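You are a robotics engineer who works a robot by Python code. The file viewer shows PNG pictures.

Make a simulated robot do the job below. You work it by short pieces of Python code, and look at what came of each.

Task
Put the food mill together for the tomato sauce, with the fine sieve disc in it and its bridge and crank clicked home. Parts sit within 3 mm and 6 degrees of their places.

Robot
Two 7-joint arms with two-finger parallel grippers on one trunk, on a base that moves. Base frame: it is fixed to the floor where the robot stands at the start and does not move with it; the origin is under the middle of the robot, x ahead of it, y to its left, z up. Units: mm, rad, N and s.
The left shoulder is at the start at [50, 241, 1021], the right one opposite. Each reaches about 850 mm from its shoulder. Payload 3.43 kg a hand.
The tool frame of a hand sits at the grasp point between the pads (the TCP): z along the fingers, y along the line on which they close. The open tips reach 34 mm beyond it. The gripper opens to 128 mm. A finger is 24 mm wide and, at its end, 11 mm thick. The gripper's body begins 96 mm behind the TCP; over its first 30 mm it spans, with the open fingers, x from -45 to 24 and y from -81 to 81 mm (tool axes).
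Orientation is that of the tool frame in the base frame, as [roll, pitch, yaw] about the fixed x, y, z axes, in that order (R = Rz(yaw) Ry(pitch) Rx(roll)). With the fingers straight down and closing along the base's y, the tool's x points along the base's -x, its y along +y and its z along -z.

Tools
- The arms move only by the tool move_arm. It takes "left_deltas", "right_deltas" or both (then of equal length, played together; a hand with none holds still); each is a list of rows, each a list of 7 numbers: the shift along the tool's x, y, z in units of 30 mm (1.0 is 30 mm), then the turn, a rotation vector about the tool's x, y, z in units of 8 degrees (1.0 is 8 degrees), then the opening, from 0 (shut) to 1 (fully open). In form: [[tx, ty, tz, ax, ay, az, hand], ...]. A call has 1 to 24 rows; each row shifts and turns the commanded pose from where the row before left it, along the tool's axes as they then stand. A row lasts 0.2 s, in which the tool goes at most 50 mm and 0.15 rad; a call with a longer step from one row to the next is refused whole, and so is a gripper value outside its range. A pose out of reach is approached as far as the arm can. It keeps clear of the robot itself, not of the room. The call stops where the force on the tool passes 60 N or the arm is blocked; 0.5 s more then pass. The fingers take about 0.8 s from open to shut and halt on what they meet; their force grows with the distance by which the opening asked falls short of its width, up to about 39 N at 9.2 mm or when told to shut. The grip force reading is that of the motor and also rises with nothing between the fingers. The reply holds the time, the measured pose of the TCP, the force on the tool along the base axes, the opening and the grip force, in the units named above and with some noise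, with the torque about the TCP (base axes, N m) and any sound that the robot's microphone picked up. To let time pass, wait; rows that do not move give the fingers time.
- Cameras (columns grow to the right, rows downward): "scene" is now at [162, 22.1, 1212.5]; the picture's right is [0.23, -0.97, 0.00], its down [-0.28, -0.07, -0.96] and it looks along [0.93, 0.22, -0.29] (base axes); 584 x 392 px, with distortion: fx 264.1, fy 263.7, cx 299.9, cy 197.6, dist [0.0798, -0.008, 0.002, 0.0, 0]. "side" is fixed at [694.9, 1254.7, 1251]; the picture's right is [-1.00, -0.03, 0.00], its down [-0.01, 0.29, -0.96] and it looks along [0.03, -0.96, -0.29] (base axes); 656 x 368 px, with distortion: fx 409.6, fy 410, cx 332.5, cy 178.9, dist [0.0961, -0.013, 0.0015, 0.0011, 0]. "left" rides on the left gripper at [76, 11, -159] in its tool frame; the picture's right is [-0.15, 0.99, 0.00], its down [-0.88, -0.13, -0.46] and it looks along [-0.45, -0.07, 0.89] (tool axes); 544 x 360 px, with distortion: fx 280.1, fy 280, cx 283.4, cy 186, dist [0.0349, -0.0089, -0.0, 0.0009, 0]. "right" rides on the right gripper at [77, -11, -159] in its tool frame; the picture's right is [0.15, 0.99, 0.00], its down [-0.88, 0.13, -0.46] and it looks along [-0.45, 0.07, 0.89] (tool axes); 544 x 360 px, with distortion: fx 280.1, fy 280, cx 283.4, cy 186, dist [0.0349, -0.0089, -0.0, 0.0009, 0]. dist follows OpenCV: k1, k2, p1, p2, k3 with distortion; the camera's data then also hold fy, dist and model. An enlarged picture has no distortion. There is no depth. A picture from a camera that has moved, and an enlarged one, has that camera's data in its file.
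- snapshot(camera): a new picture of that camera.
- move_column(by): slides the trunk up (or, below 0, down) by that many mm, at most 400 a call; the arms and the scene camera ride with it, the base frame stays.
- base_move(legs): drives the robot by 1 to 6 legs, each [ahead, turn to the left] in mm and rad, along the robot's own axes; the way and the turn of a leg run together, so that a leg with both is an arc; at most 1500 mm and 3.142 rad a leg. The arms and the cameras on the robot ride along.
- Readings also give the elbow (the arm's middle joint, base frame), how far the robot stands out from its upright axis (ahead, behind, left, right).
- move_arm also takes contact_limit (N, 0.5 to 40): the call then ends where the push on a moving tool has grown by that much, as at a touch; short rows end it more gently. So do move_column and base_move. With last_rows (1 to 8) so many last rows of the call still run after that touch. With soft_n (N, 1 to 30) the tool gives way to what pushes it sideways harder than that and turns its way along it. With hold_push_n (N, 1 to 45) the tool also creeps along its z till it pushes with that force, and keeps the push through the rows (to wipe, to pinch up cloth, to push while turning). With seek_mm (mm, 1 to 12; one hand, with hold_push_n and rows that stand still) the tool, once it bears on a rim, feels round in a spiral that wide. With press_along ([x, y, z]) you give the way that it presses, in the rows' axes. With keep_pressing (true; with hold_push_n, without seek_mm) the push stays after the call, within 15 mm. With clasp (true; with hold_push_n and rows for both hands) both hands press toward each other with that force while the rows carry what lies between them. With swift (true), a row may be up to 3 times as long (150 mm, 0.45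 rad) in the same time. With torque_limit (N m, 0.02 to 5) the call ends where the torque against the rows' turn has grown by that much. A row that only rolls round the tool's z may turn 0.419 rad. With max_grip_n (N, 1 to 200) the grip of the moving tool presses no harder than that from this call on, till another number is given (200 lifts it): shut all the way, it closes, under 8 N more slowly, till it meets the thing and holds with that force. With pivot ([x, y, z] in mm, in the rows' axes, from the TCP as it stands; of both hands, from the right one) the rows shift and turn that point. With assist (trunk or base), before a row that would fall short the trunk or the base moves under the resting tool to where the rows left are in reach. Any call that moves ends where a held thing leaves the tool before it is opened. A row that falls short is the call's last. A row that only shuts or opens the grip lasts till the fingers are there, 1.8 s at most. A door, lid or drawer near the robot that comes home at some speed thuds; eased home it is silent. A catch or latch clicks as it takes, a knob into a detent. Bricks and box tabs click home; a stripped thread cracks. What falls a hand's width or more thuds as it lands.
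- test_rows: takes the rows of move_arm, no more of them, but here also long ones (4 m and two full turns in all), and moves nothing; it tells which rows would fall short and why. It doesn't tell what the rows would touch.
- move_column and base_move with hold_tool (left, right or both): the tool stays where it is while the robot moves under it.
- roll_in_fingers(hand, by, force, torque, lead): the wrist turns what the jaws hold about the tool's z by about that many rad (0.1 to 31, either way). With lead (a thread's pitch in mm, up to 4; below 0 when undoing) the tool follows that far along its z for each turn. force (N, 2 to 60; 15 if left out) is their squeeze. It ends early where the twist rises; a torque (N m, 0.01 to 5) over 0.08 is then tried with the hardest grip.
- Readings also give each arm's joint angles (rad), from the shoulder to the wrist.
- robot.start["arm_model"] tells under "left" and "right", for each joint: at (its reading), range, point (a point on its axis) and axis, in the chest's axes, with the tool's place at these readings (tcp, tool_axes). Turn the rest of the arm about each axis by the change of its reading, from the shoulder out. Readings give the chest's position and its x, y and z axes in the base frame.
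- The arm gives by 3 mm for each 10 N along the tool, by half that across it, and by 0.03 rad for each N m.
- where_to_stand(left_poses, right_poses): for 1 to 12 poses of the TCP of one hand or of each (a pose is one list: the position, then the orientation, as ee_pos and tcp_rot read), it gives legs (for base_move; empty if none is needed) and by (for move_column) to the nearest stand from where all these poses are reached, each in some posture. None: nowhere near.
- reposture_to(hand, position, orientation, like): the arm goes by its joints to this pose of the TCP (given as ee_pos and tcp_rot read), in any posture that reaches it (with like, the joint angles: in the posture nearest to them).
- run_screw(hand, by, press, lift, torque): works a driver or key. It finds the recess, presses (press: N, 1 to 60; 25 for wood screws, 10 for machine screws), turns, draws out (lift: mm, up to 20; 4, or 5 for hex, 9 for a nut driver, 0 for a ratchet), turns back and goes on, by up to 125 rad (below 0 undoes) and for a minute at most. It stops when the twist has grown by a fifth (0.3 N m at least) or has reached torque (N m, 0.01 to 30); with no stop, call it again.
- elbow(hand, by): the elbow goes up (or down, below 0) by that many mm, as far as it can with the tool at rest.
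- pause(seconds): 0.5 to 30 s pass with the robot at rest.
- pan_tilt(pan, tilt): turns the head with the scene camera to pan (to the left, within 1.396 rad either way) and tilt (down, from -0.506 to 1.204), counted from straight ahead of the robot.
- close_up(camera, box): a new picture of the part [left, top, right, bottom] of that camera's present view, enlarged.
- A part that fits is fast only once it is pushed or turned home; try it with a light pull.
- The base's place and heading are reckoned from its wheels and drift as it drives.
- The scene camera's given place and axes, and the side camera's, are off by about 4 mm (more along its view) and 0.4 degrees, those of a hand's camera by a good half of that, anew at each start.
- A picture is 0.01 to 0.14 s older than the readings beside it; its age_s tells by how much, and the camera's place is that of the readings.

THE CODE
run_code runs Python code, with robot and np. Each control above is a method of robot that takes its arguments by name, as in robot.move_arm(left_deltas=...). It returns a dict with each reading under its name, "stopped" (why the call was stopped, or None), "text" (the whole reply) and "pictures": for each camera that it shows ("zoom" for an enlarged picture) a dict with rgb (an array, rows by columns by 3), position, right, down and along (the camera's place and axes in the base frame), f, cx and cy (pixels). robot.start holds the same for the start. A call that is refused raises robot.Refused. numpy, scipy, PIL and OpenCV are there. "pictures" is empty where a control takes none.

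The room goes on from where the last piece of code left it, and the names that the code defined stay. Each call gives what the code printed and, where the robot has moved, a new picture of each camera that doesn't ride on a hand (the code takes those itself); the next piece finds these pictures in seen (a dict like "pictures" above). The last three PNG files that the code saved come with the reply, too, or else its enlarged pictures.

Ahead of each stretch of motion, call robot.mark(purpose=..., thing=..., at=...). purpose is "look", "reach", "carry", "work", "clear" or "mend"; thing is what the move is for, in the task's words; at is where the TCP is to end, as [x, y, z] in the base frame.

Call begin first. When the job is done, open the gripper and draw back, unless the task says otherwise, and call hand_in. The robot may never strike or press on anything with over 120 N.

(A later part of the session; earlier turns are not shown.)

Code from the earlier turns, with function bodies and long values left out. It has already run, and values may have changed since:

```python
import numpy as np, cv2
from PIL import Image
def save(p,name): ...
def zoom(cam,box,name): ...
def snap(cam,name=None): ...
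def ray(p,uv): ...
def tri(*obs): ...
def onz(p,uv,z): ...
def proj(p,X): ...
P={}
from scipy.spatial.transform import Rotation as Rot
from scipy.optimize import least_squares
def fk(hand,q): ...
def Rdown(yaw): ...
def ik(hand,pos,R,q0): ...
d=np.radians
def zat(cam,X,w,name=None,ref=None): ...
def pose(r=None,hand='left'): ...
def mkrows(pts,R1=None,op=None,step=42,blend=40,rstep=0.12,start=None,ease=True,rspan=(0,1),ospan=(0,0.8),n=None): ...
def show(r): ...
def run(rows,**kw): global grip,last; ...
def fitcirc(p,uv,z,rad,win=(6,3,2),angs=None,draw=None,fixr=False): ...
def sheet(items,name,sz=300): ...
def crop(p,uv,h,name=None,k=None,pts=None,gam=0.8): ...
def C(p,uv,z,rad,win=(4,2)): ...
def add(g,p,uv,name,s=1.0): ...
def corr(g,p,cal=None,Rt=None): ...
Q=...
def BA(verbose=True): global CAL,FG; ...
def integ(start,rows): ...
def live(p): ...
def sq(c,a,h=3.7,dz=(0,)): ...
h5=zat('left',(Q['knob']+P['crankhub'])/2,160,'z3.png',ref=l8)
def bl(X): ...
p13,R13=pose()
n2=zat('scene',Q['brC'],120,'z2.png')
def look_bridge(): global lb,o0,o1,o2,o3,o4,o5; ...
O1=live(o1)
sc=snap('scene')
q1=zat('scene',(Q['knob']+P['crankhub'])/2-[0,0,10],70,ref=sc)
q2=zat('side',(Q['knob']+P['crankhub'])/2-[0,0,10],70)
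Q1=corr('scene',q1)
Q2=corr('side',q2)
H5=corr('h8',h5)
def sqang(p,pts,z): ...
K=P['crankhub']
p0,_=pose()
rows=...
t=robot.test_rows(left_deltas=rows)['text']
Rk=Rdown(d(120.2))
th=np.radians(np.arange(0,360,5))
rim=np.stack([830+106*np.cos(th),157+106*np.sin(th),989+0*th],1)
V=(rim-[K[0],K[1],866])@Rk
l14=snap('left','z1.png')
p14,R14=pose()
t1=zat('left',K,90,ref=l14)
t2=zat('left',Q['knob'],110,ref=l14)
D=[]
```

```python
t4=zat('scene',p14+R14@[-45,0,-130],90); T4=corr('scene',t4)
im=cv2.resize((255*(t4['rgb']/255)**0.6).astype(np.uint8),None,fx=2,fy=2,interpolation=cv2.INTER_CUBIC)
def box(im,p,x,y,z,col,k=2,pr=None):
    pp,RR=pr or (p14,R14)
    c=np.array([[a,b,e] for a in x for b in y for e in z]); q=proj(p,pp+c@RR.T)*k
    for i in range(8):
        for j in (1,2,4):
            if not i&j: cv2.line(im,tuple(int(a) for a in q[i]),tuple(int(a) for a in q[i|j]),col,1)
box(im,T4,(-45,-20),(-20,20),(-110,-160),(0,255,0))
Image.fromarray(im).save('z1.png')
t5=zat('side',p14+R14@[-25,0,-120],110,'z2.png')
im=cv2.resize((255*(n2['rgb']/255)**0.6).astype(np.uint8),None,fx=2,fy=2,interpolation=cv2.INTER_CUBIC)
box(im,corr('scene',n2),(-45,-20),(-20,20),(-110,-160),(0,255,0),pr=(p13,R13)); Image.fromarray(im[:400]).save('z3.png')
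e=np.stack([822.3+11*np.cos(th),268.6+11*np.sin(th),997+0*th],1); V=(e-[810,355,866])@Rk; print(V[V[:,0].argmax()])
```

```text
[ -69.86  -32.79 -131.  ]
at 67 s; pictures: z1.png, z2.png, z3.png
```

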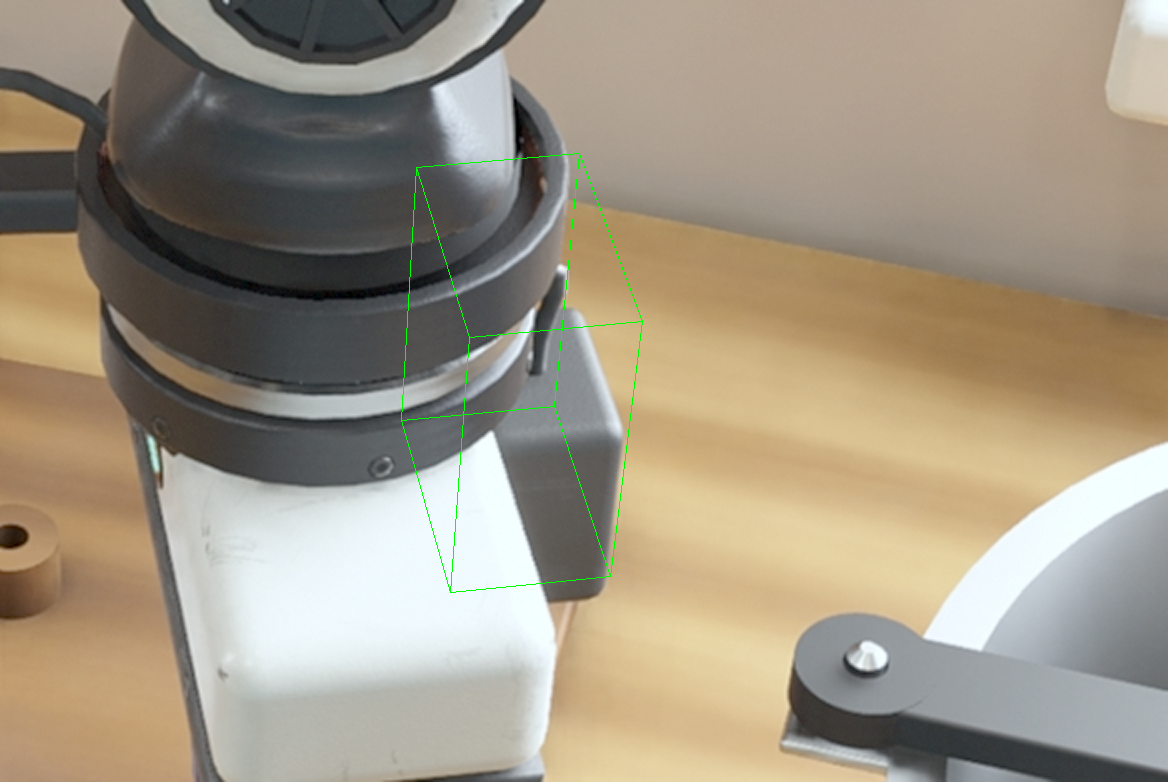

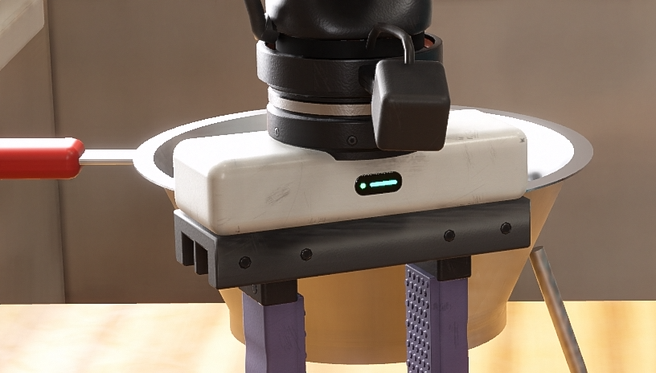

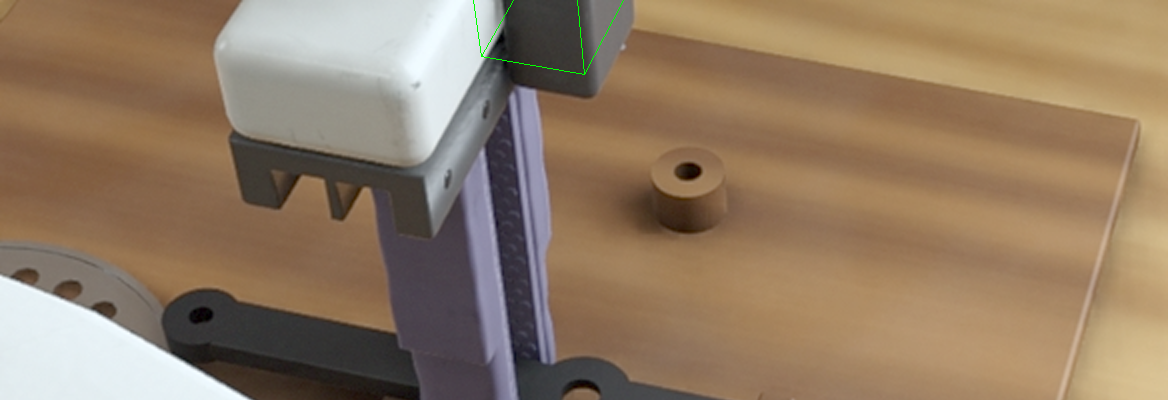

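```python
G=np.array([810.2,355.4,866.0])
r=run(mkrows([[G[0],G[1],884],G],Rdown(d(120.2)),op=0.31,step=10),contact_limit=5)
if r['stopped'] is None and np.linalg.norm(pose()[0]-G)<2.5:
    r=run([[0,0,0,0,0,0,0]],max_grip_n=24)
l15=snap('left','z1.png'); p15,R15=pose()
t1=zat('left',K+[-8,14,-5],120,'z2.png',ref=l15); t2=zat('left',Q['knob'],110,ref=l15)
t3=zat('side',K,80,'z3.png')
c=fitcirc(live(t2),proj(live(t2),Q['knob'])[0],875.6,9,win=(14,8,5,3)); print(c,R15.T@(c[0]-p15))
```

```text
t: 69.3
left_ee_pos: [812.4, 353.7, 866.3]
left_tcp_rot: [3.14, -0.002, 2.099]
left_ft_force: [-0.1, -1.3, 0.1]
left_wrist_torque: [0.01, 0.01, -0.02]
left_opening: 40.3
left_grasp_force: 0.0
left_joint angles: [1.215, 1.306, -1.571, 1.977, 1.342, -1.297, 0.185]
left_elbow: [694.6, 616.7, 1189.4]
left joints allow a turn about the tool's z of: [3.142, -2.793]
chest position: [303.8, 226.7, 1224.1]
(array([773.13, 416.81, 875.6 ]), np.float64(8.96), array([282.24, 191.94]), 0.12) [74.32 -2.1  -9.15]
at 69 s; pictures: scene, side, z1.png, z2.png, z3.png
```

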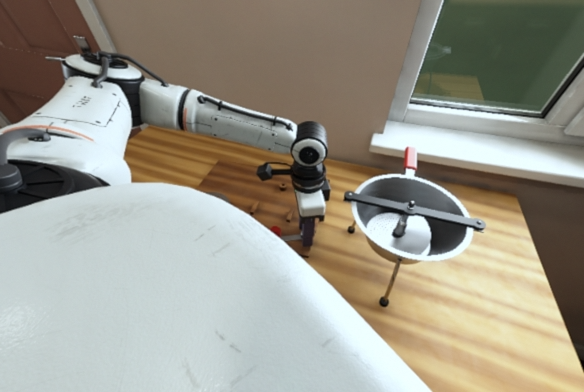

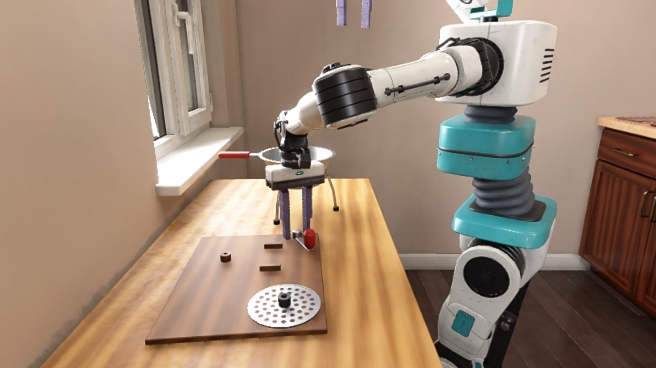

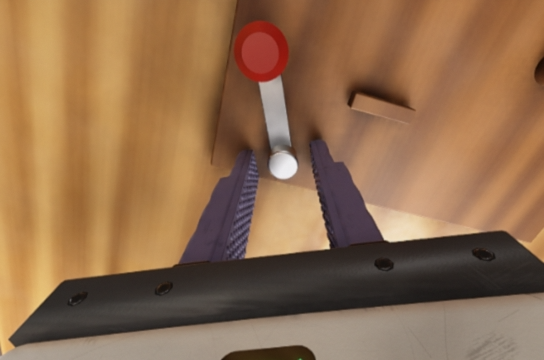

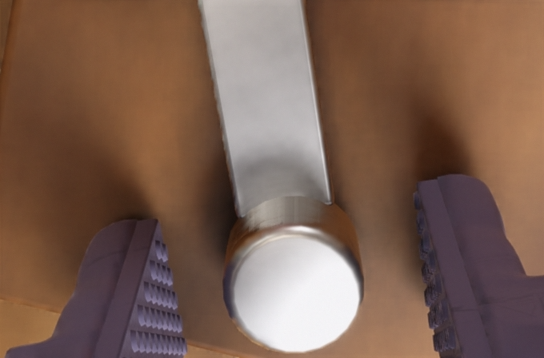

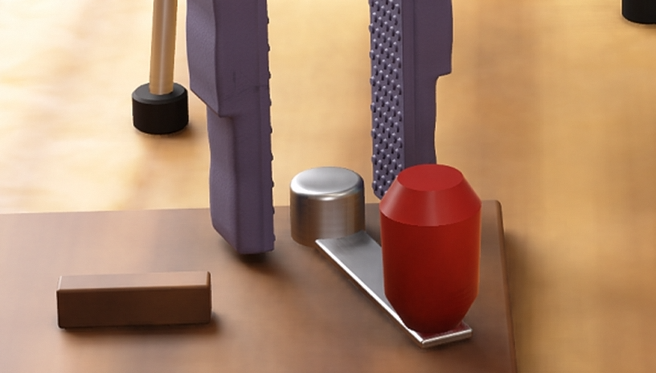

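```python
r=run([[1.2/30,-1.2/30,0,0,0,0,0.24],[0,0,0,0,0,0,0]],max_grip_n=24)
l15=snap('left','z1.png'); p15,R15=pose()
t1=zat('left',K+[-8,14,-5],130,'z2.png',ref=l15); t2=zat('left',Q['knob'],110,ref=l15)
t3=zat('side',K,80,'z3.png')
c=fitcirc(live(t2),proj(live(t2),Q['knob'])[0],875.6,9,win=(20,14,8,5,3)); print(c,R15.T@(c[0]-p15))
```

```text
t: 70.7
left_ee_pos: [810.3, 355.0, 867.2]
left_tcp_rot: [3.139, 0.006, 2.097]
left_ft_force: [-0.2, 0.4, 0.3]
left_wrist_torque: [-0.01, 0.02, 0.04]
left_opening: 20.9
left_grasp_force: 22.6
left_joint angles: [1.213, 1.316, -1.569, 1.988, 1.34, -1.288, 0.185]
left_elbow: [693.2, 617.0, 1189.3]
left joints allow a turn about the tool's z of: [3.142, -2.793]
chest position: [303.8, 226.6, 1224.1]
(array([772.31, 415.97, 875.6 ]), np.float64(8.92), array([272.45, 195.31]), 0.1) [71.75 -2.2  -8.84]
at 71 s; pictures: scene, side, z1.png, z2.png, z3.png
```

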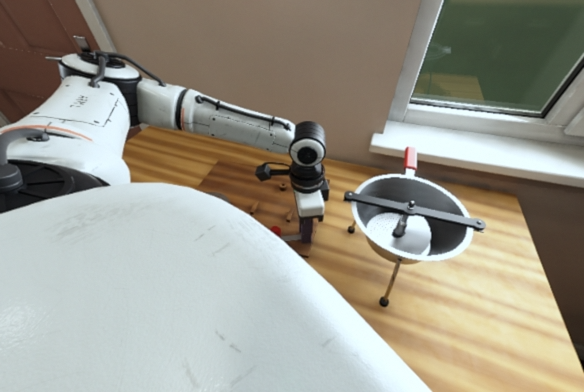

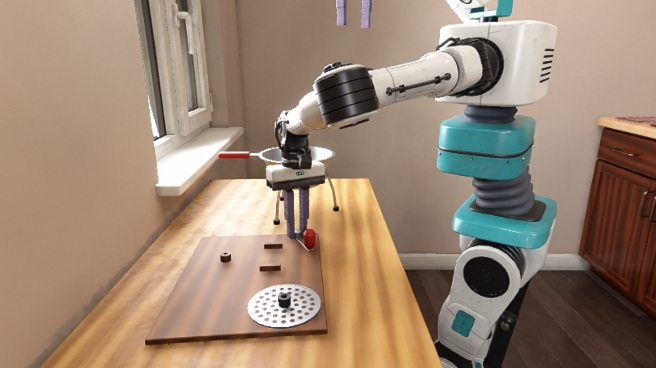

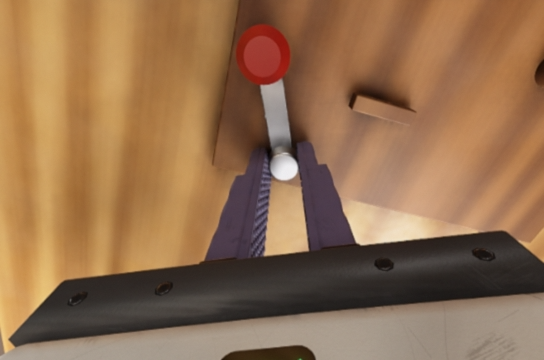

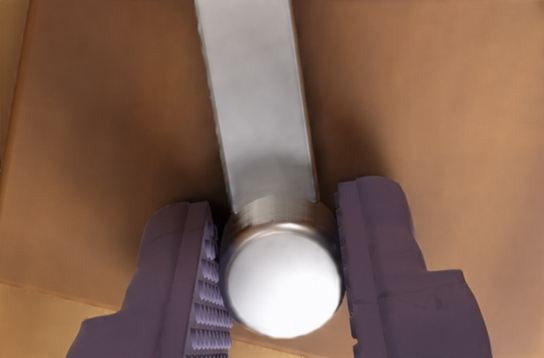

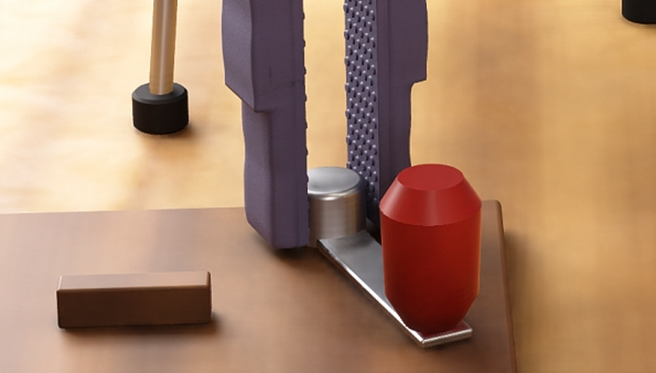

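```python
p0,R0=pose(); T=np.array([830.4,156.6])
robot.mark(purpose="carry",thing="crank",at=[830.4,156.6,1039])
rows=mkrows([[p0[0],p0[1]+3,1090],[*T,1090],[*T,1066]],Rdown(d(119.3)),start=(p0+[0.3,-0.2,-0.7],Rdown(d(120.2))),blend=[45,12],step=34)
print(len(rows)); t=robot.test_rows(left_deltas=rows)['text']; print(t)
def look_crank():
    global lc,v1,v2,v3,v4
    p,R=pose(); lc=snap('left')
    v1=zat('left',p+R@[12,0,22],130,ref=lc); v2=zat('left',p+R@[72,-2,-9],110,ref=lc)
    Image.fromarray(np.vstack([v2['rgb'][:,:540],v1['rgb'][:,:540]])).save('z1.png')
    v3=zat('side',p+R@[30,0,35],70); v4=zat('scene',p+R@[28,0,35],90)
    Image.fromarray(cv2.resize(v3['rgb'],None,fx=2,fy=2,interpolation=cv2.INTER_CUBIC)).save('z2.png')
    Image.fromarray(cv2.resize(v4['rgb'],None,fx=2,fy=2,interpolation=cv2.INTER_CUBIC)).save('z3.png')
if t.startswith('every'):
    r=run(rows); look_crank()
```

```text
15
every row is in reach
t: 74.1
left_ee_pos: [829.2, 156.7, 1068.3]
left_tcp_rot: [-3.141, 0.004, 2.081]
left_ft_force: [0.6, -0.3, -1.1]
left_wrist_torque: [-0.05, -0.02, -0.01]
left_opening: 20.9
left_grasp_force: 21.6
left_joint angles: [1.62, 0.703, -1.388, 1.632, 1.62, -1.777, 0.398]
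left_elbow: [775.7, 448.9, 1239.5]
left joints allow a turn about the tool's z of: [3.316, -2.618]
chest position: [303.6, 226.4, 1223.5]
at 74 s; pictures: scene, side, z1.png, z2.png, z3.png
```

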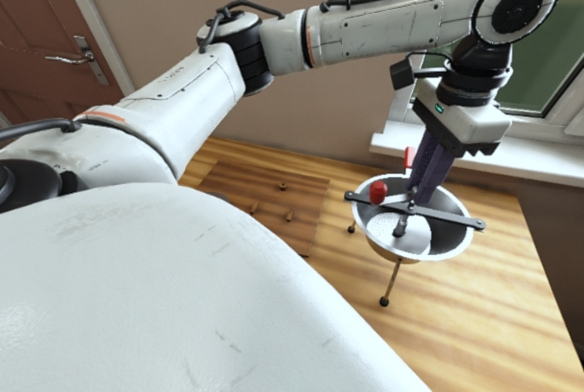

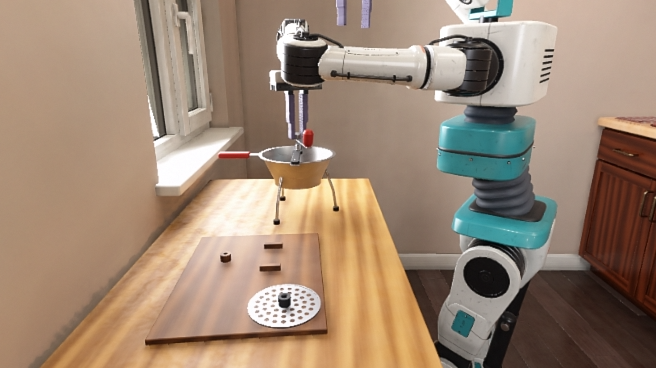

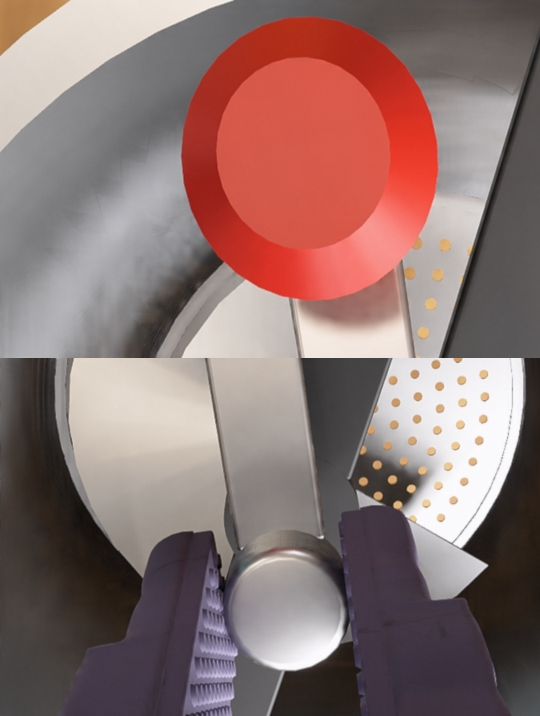

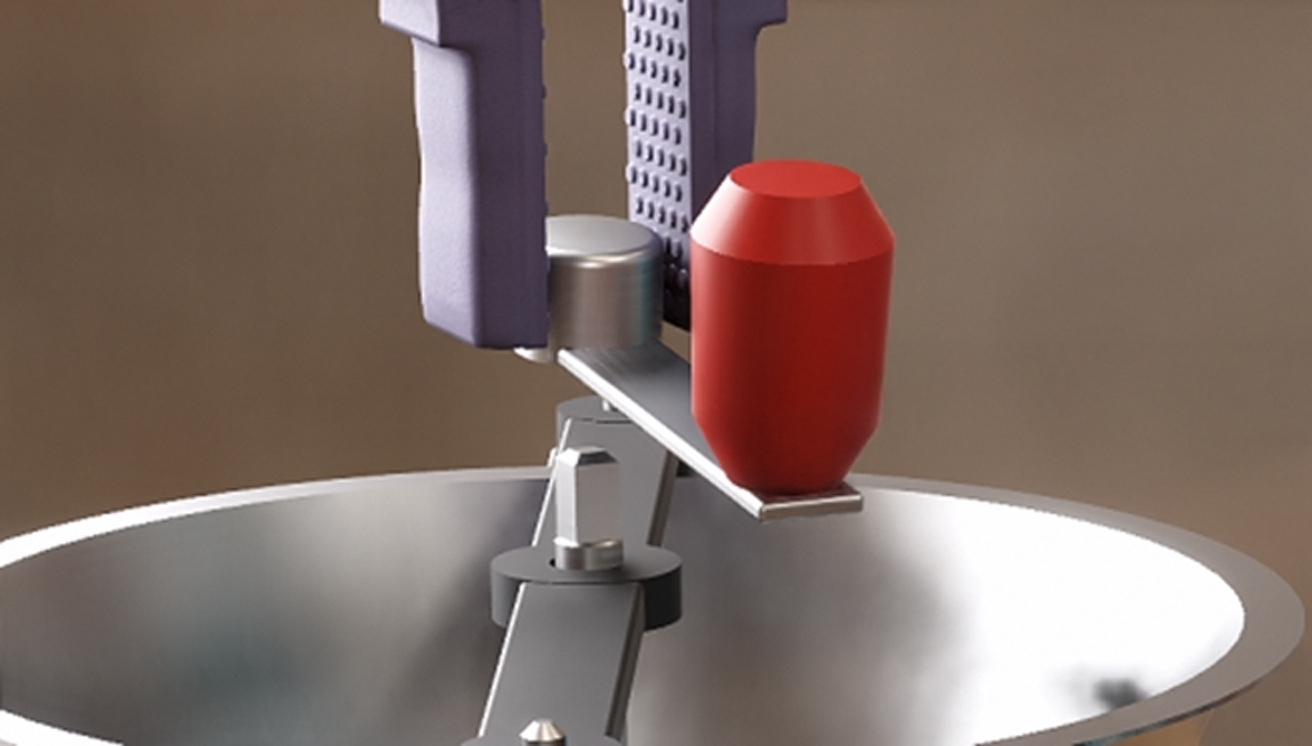

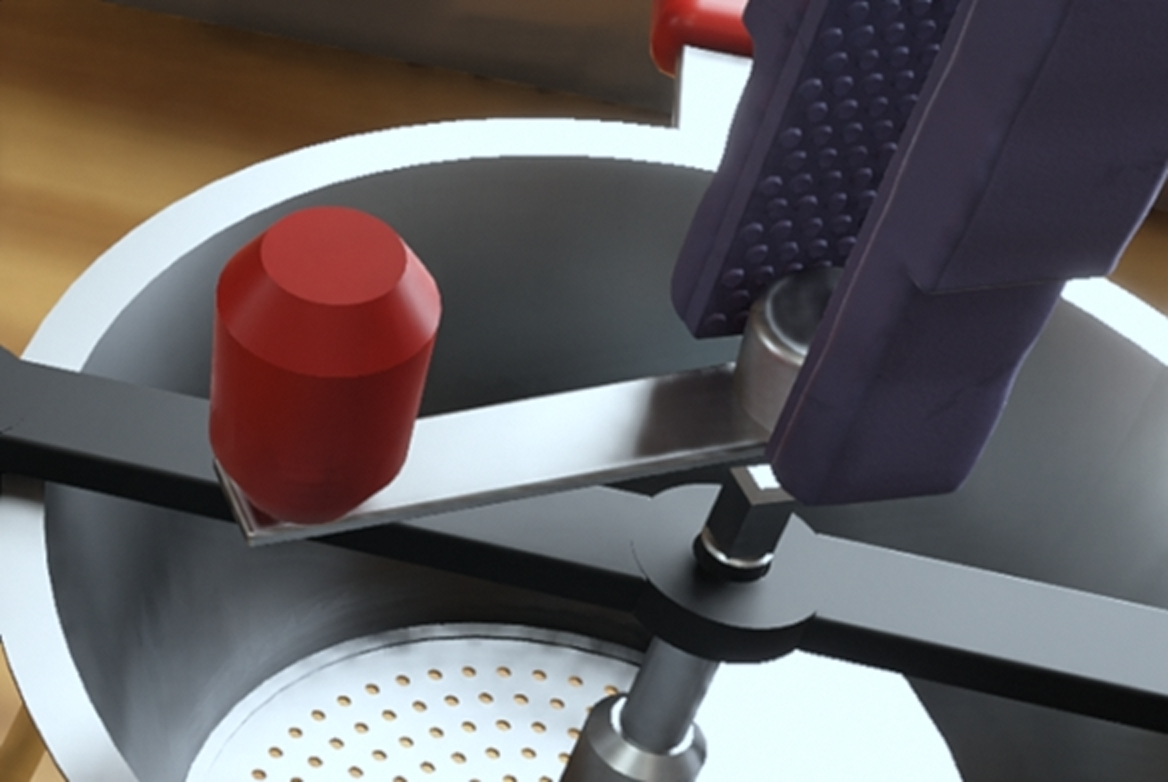

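```python
V1,V2=live(v1),live(v2); V3=corr('side',v3); V4=corr('scene',v4); p,R=pose(); D=[]
zk=1073
k_h=C(V2,(303,153),zk,9,(5,3,2)); k_s=C(V3,(397,89),zk,9,(3,2)); k_c=C(V4,(166.5,127.5),zk,9,(3,2))
KN,e=tri((V2,k_h),(V3,k_s),(V4,k_c)); print('knob',KN,e,R.T@(KN-p))
HT,e=tri((V1,(287,255)),(V3,(294,119))); print('hubtop',HT,e,R.T@(HT-p))
ST,e=tri((V3,(294,225.2)),(V4,(383.5,238))); print('shaft',ST,e)
w=KN-HT; print('yaw',np.degrees(np.arctan2(w[1],w[0])),'elev',np.degrees(np.arctan2(w[2],np.linalg.norm(w[:2]))),np.linalg.norm(w))
w0=Q['knob']-np.array([809.75,354.9,846.2]); print('flat elev',np.degrees(np.arctan2(w0[2],np.linalg.norm(w0[:2]))),np.linalg.norm(w0))
print('corner',tri((V3,(430.5,247)),(V4,(125,265.5))))
def circ(c,rad,Rm=np.eye(3),n=24):
    t=np.linspace(0,2*np.pi,n,endpoint=False); return c+np.stack([rad*np.cos(t),rad*np.sin(t),0*t],1)@Rm.T
tilt=np.arctan2(w0[2],np.linalg.norm(w0[:2]))-np.arctan2(w[2],np.linalg.norm(w[:2]))
Rc=Rot.from_euler('ZY',[np.arctan2(w[1],w[0]),tilt]).as_matrix(); HB=HT-Rc@[0,0,18]; print('hub bottom',HB,np.degrees(tilt))
pts=np.r_[circ(HB,11,Rc),circ(HT-Rc@[0,0,2],11,Rc),[HB+Rc@[x,y,z] for x in (20,40,80) for y in (-8,8) for z in (0,3)],sq(ST,121,3.5,dz=(-1.5,-13.5))]
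Image.fromarray(np.hstack([crop(V3,(345,180),105,k=3,pts=pts),crop(V4,(370,210),105,k=3,pts=pts)])).save('z1.png')
crop(V1,(280,200),150,'z2.png',k=2.4,pts=pts)
```

```text
[ 792.95  221.92 1073.  ] 8.69 [302.9  155.69] 0.33
[ 788.65  258.76 1073.  ] 8.87 [396.04  88.22] 1.32
[ 783.82  222.59 1073.  ] 8.91 [164.51 127.53] 0.84
knob [ 792.28  222.02 1066.24] [0.5, 0.3, 0.6] [75.04 -0.32  1.76]
hubtop [ 829.28  155.2  1045.33] [0.5, 0.5] [-1.26 -0.65 22.98]
shaft [ 829.31  156.83 1014.22] [0.2, 0.2]
yaw 118.97811336758792 elev 15.309763166730509 79.18928089248364
flat elev 22.150826076259694 77.88217469684619
corner (array([ 783.33,  222.31, 1022.64]), [0.2, 0.2])
hub bottom [ 830.32  153.33 1027.46] 6.841062909529185
at 74 s; pictures: z1.png, z2.png
```

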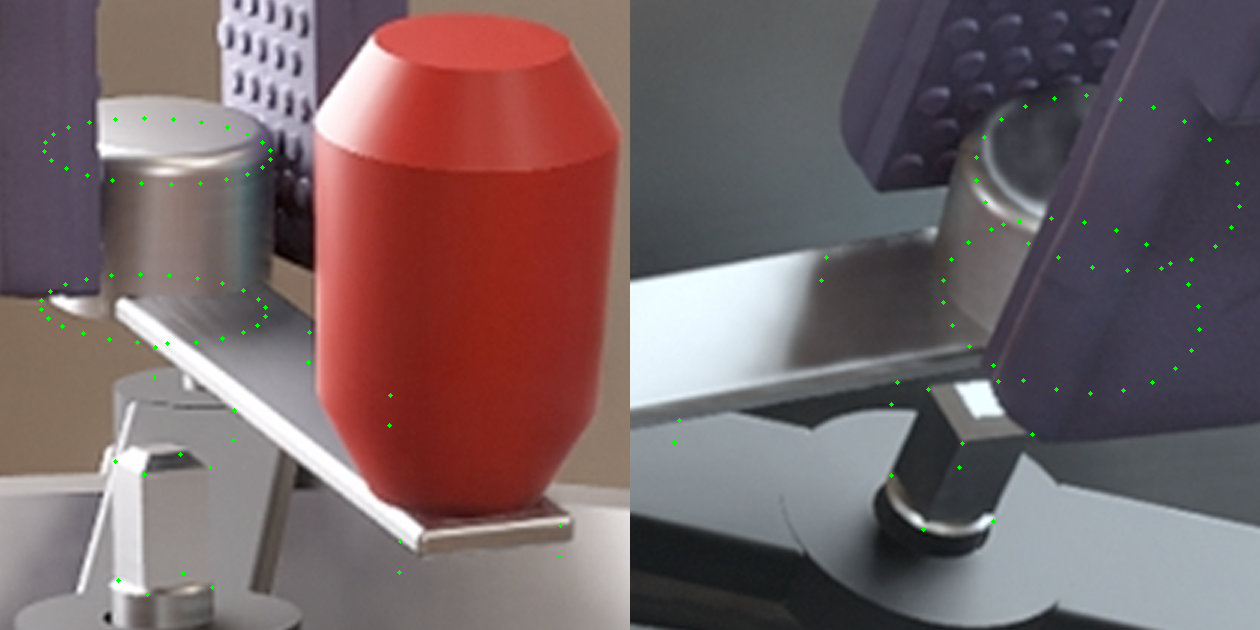

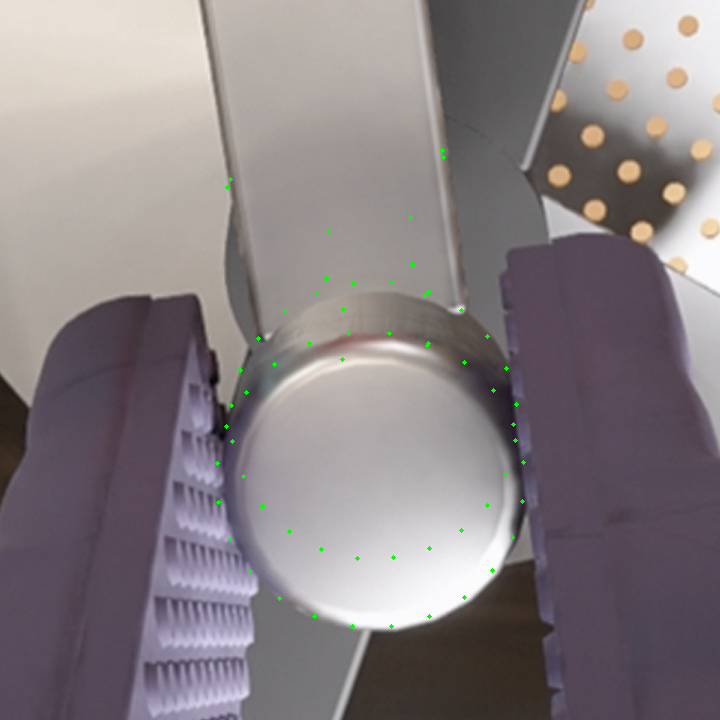

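```python
# model params: hub h, knob x, knob z, arm end x, arm half w, arm t, arm start x
flat=[(Q1,(416,194),'ht'),(Q2,(271,142.5),'ht'),(H5,(335,268),'ht'),(Q1,(163,164),'kn'),(Q2,(389,138.3),'kn'),(H5,(193.33,75.86),'kn'),
 (Q2,(381.7,329),'e-'),(Q2,(436.8,314.5),'e+'),(Q2,(257.5,213),'s-'),(Q1,(391,249.5),'s+')]
def mp(m,n):
    return {'ht':[0,0,m[0]],'kn':[m[1],0,m[2]],'e-':[m[3],-m[4],m[5]/2],'e+':[m[3],m[4],m[5]/2],'s-':[m[6],-m[4],m[5]/2],'s+':[m[6],m[4],m[5]/2]}[n]
def fitcrank(obs,x0):
    def f(x):
        m=x[:7]; res=[]
        Rf=Rot.from_euler('z',x[10]).as_matrix(); Rc=Rot.from_euler('ZYX',x[14:17]).as_matrix()
        for c,uv,n in flat:
            X=x[7:10]+Rf@mp(m,n); o,dd=ray(c,uv); res+=list(np.cross(X-o,dd)/0.3)
        for c,uv,n in obs:
            X=x[11:14]+Rc@mp(m,n); o,dd=ray(c,uv)
            if np.linalg.norm(X-o)<260: o=o+x[17:20]
            res+=list(np.cross(X-o,dd)/0.3)
        return np.r_[res,(m[5]-3)/0.1,(m[4]-8)/0.3,x[16]/0.01,x[17:20]/0.8]
    s=least_squares(f,np.r_[16,72,45,80,8,3,8,809.7,355,830,d(120.2),x0,d(120),d(7),0,0,0,0])
    print('model',s.x[:7],'flat',s.x[7:10],'HB',s.x[11:14],'ypr',np.degrees(s.x[14:17]),'camoff',s.x[17:],'max res',abs(s.fun).max())
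    return s.x[11:14],Rot.from_euler('ZYX',s.x[14:17]).as_matrix(),s.x[:7]
obs=[(V2,(303.5,153),'kn'),(V3,(396.8,88.8),'kn'),(V4,(166.3,127.5),'kn'),(V1,(287,254),'ht'),(V3,(293.5,117.5),'ht'),
 (V3,(380.7,255.5),'e-'),(V3,(430.6,250.8),'e+'),(V4,(125,269),'e+'),(V3,(279,178.5),'s-'),(V1,(241.5,192),'s+'),(V1,(324,179),'s-')]
HB,Rc,cm=fitcrank(obs,[830,154,1029]); print(R.T@(HB-p))
def cpts(HB,Rc): return np.r_[circ(HB,11,Rc),circ(HB+Rc@[0,0,cm[0]-1.5],11,Rc),circ(HB+Rc@mp(cm,'kn'),9,Rc),[HB+Rc@[x,y,z] for x in (20,40,cm[3]) for y in (-8,8) for z in (0,3)]]
pts=cpts(HB,Rc)
Image.fromarray(np.hstack([crop(V3,(345,180),105,k=3,pts=pts),crop(V4,(370,210),105,k=3,pts=pts)])).save('z1.png')
w3=zat('side',p+R@[30,0,35],70); print(np.abs(w3['rgb'].astype(float)-v3['rgb']).mean())
print('high edge',np.degrees(np.arctan2(*(onz(V1,(488,207),948)-ST)[[1,0]])))
```

```text
model [16.43 72.11 45.57 81.65  7.5   3.    8.31] flat [809.79 355.01 829.81] HB [ 829.72  154.94 1029.64] ypr [119.42   6.83   0.06] camoff [-0.79  0.43 -0.96] max res 1.6699600990593104
[-1.63 -0.38 38.67]
0.7919554698227947
high edge -10.008020529729542
at 74 s; pictures: z1.png
```

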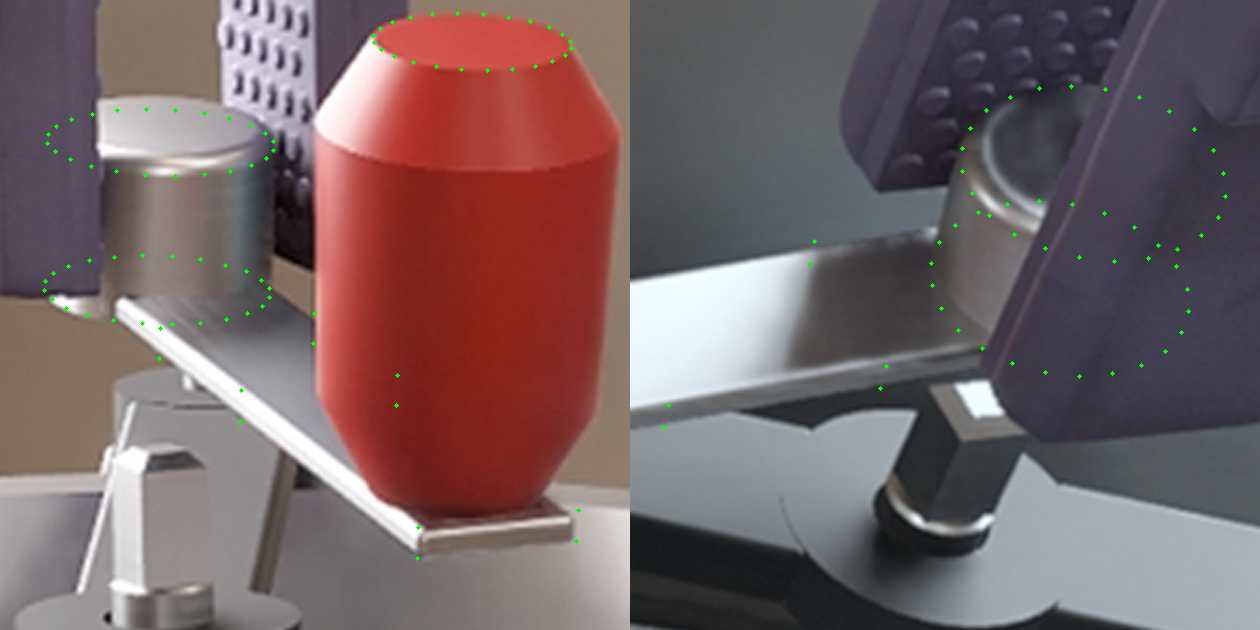

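```python
hb_t=R.T@(HB-p); Rc_t=R.T@Rc
Rgoal=Rot.from_euler('ZY',[d(121),d(-0.3)]).as_matrix()@Rc_t.T
T=np.array([ST[0],ST[1],1018.5])-Rgoal@hb_t; print(T)
r=run(mkrows([T],Rgoal,step=4,rstep=0.035),max_grip_n=200)
look_crank()
V1,V2=live(v1),live(v2); V3=corr('side',v3); V4=corr('scene',v4); p,R=pose()
print('pred',p+R@hb_t,np.degrees(Rot.from_matrix(R@Rc_t).as_euler('ZYX')))
```

```text
[ 831.17  154.43 1057.08]
t: 75.7
left_ee_pos: [831.5, 154.8, 1056.7]
left_tcp_rot: [3.141, -0.123, 2.106]
left_ft_force: [-0.2, -0.8, -1.1]
left_wrist_torque: [-0.06, 0.01, 0.02]
left_opening: 20.7
left_grasp_force: 38.9
left_joint angles: [1.667, 0.613, -1.497, 1.489, 1.682, -1.819, 0.379]
left_elbow: [777.2, 416.8, 1248.9]
left joints allow a turn about the tool's z of: [3.316, -2.618]
chest position: [303.9, 226.7, 1222.5]
pred [ 829.6   157.31 1018.13] [120.84  -0.45  -0.03]
at 76 s; pictures: scene, side, z1.png, z2.png, z3.png
```

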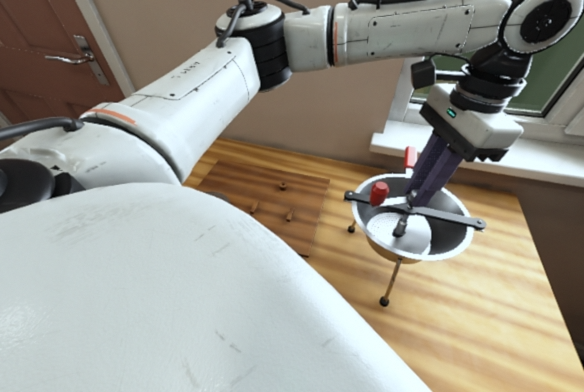

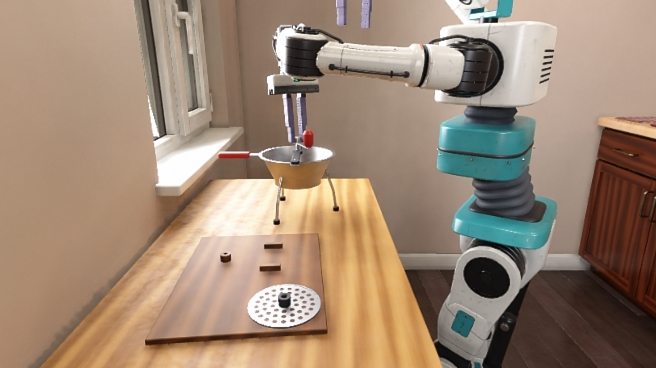

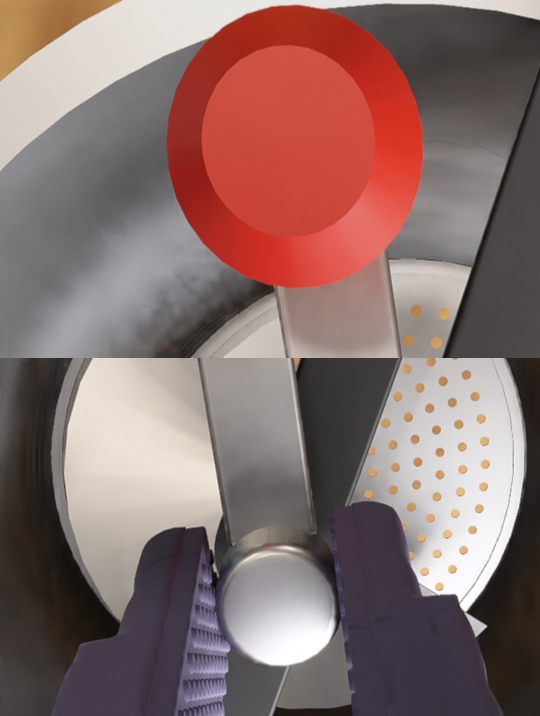

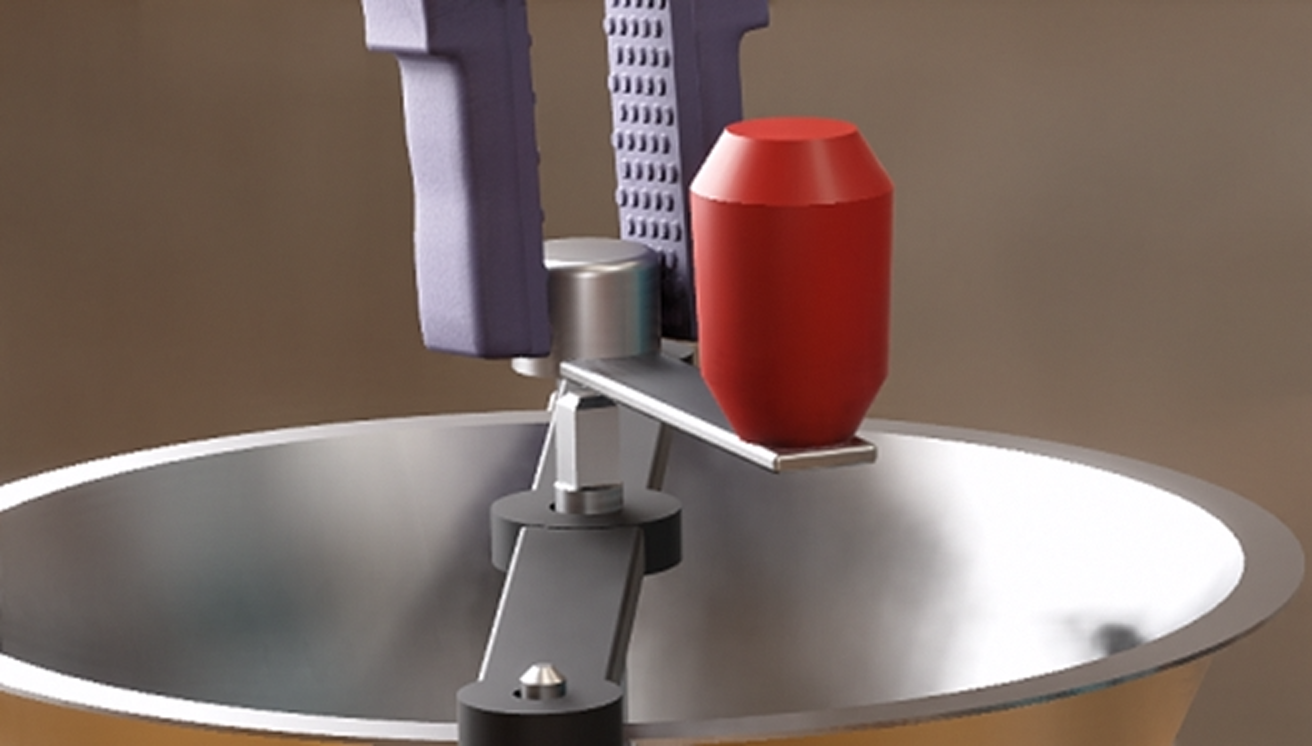

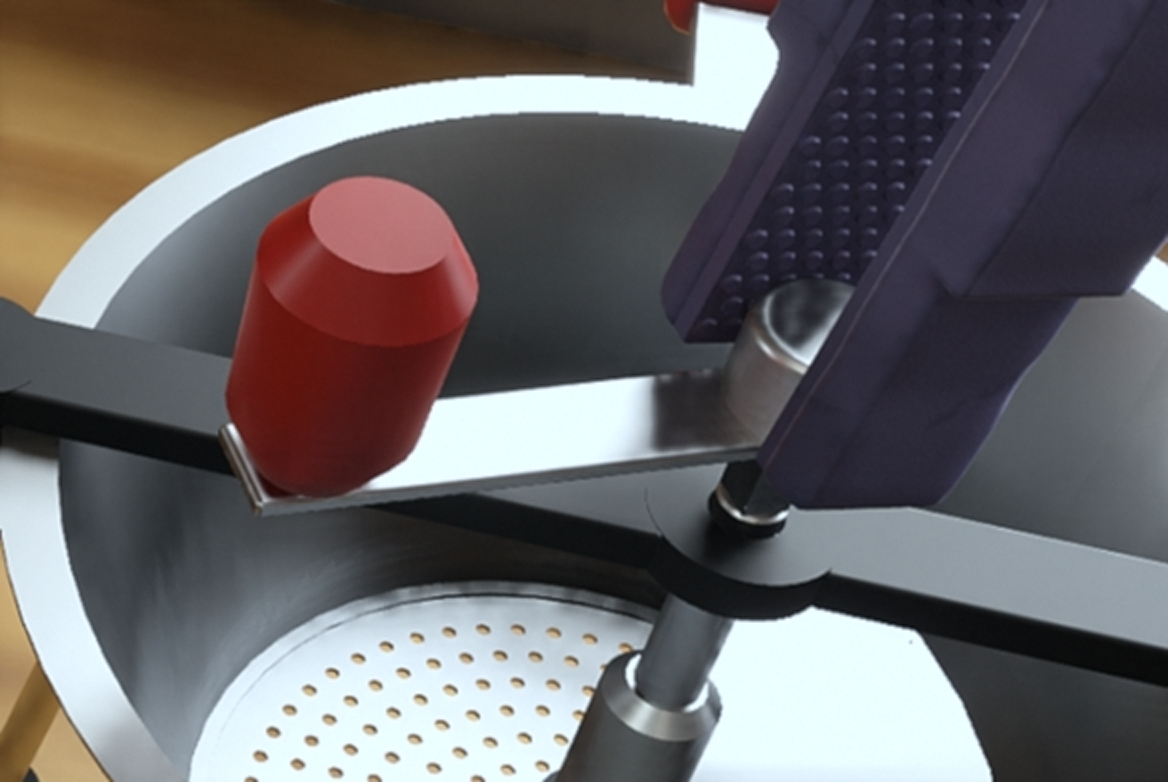

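```python
obs=[(V2,(288.5,141),'kn'),(V3,(395,64),'kn'),(V4,(190,112),'kn'),(V1,(279.5,250),'ht'),(V3,(292.5,126),'ht'),
 (V3,(389,231.3),'e-'),(V3,(437.5,226.5),'e+'),(V4,(129,253),'e+'),(V4,(109,216.5),'e-'),(V3,(280,185),'s-')]
HB,Rc,cm=fitcrank(obs,[830,157,1018])
off=ST[:2]-HB[:2]; print('off',off)
if np.linalg.norm(off)<1.6:
    T=p[:2]+0.7*off
    r=run(mkrows([[*T,p[2]-2],[*T,p[2]-22]],step=2,ease=False,blend=1),contact_limit=6)
    print('hub bottom',pose()[0]+pose()[1]@hb_t)
    look_crank()
```

```text
model [16.52 71.99 45.66 81.55  7.45  3.    8.35] flat [809.78 355.05 829.75] HB [ 829.51  156.3  1018.55] ypr [120.9   -0.37   0.1 ] camoff [ 0.68 -0.84 -0.52] max res 1.8258365466211934
off [-0.21  0.54]
t: 78.7
left_ee_pos: [830.9, 154.7, 1038.5]
left_tcp_rot: [3.139, -0.121, 2.106]
left_ft_force: [0.6, 0.5, 0.0]
left_wrist_torque: [0.0, -0.03, -0.03]
left_opening: 20.7
left_grasp_force: 38.3
left_joint angles: [1.634, 0.621, -1.503, 1.503, 1.66, -1.792, 0.38]
left_elbow: [778.2, 421.5, 1239.2]
left joints allow a turn about the tool's z of: [3.316, -2.618]
chest position: [303.9, 226.7, 1222.4]
heard: snap
stopped in row 12 (left hand): the force on the tool changed by as much as was asked; the commanded pose now lies on the row's line, as far along as the tool got
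hub bottom [829.11 157.18 999.92]
at 79 s; pictures: scene, side, z1.png, z2.png, z3.png
```

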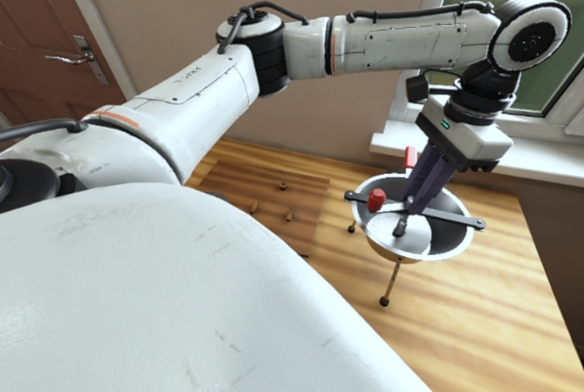

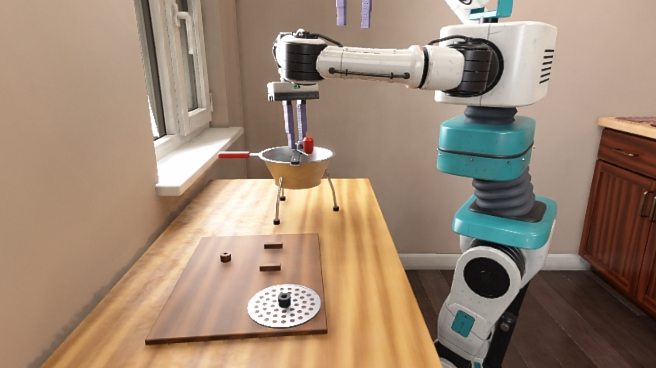

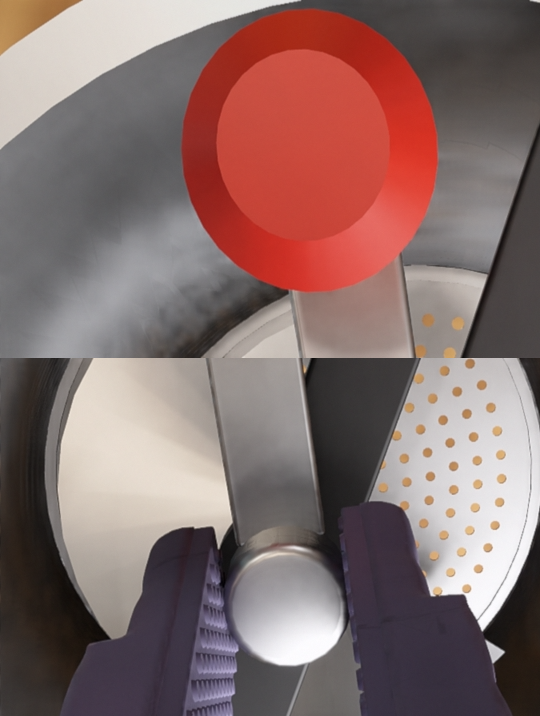

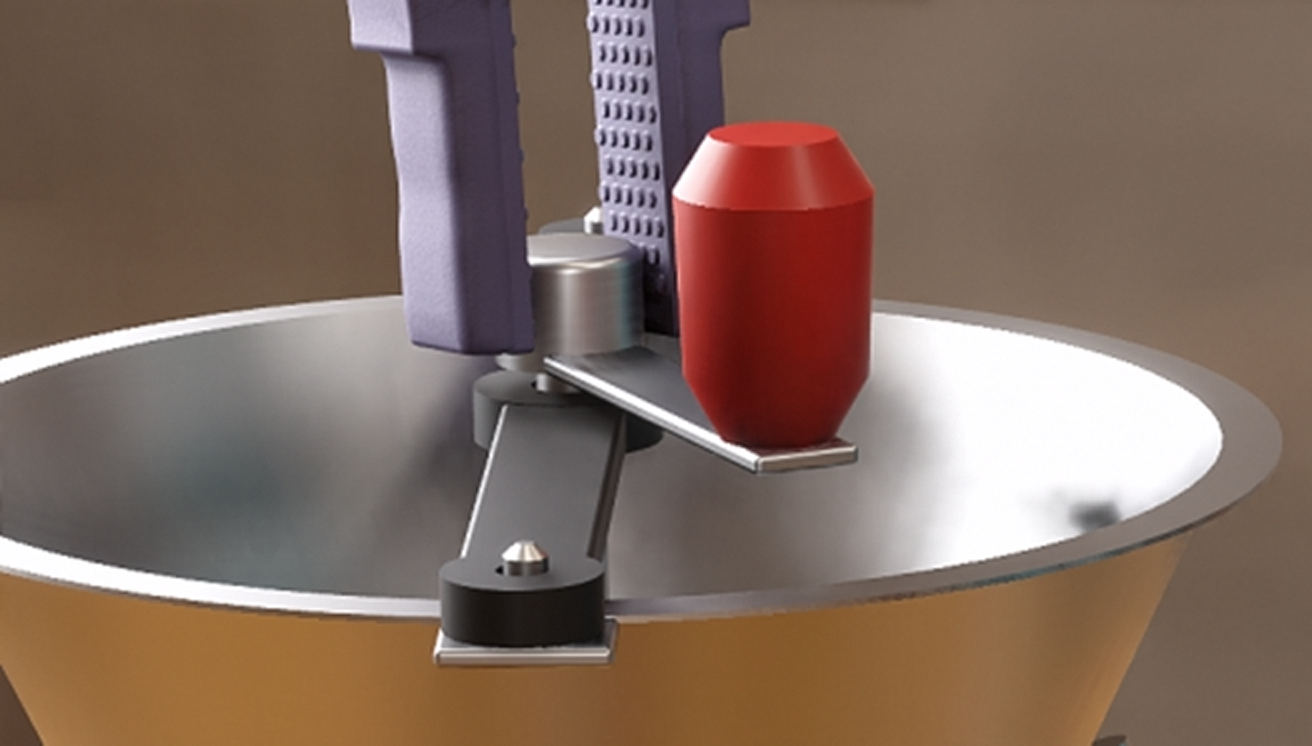

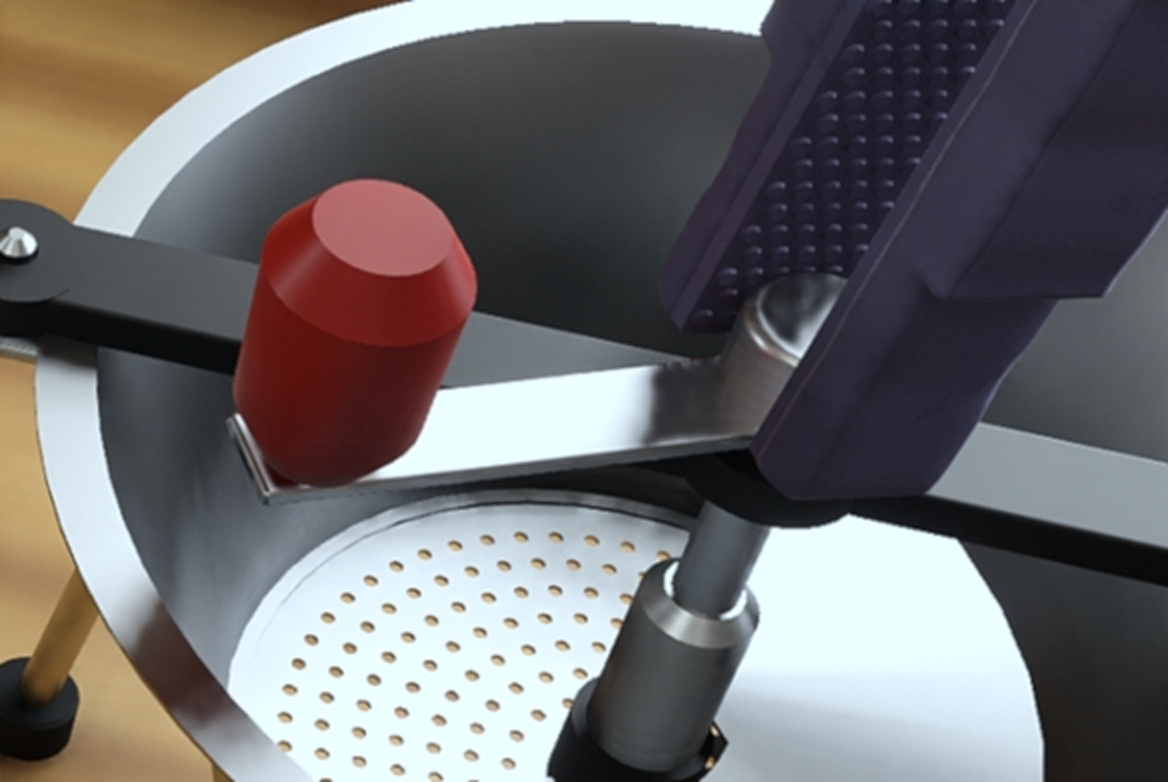

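```python
p,R=pose()
robot.mark(purpose="work",thing="crank",at=[float(x) for x in p])
x0=zoom('scene',[365,185,455,245],'z1.png')
up=R.T@[0,0,1.]/30
r=run([[*map(float,1.5*up),0,0,0,0]]*2+[[0,0,0,0,0,0,0]]*3)
x1=zoom('scene',[365,185,455,245],'z2.png')
```

```text
t: 79.8
left_ee_pos: [831.5, 154.8, 1041.8]
left_tcp_rot: [3.139, -0.123, 2.106]
left_ft_force: [-0.2, 0.1, -2.2]
left_mean force: [-0.21, 0.02, -2.15]
left_wrist_torque: [-0.03, -0.01, 0.04]
left_opening: 20.7
left_grasp_force: 37.9
left_joint angles: [1.639, 0.621, -1.501, 1.501, 1.662, -1.798, 0.38]
left_elbow: [780.0, 418.7, 1239.4]
left joints allow a turn about the tool's z of: [3.316, -2.618]
chest position: [304.1, 226.7, 1222.5]
at 80 s; pictures: scene, side, z1.png, z2.png
```

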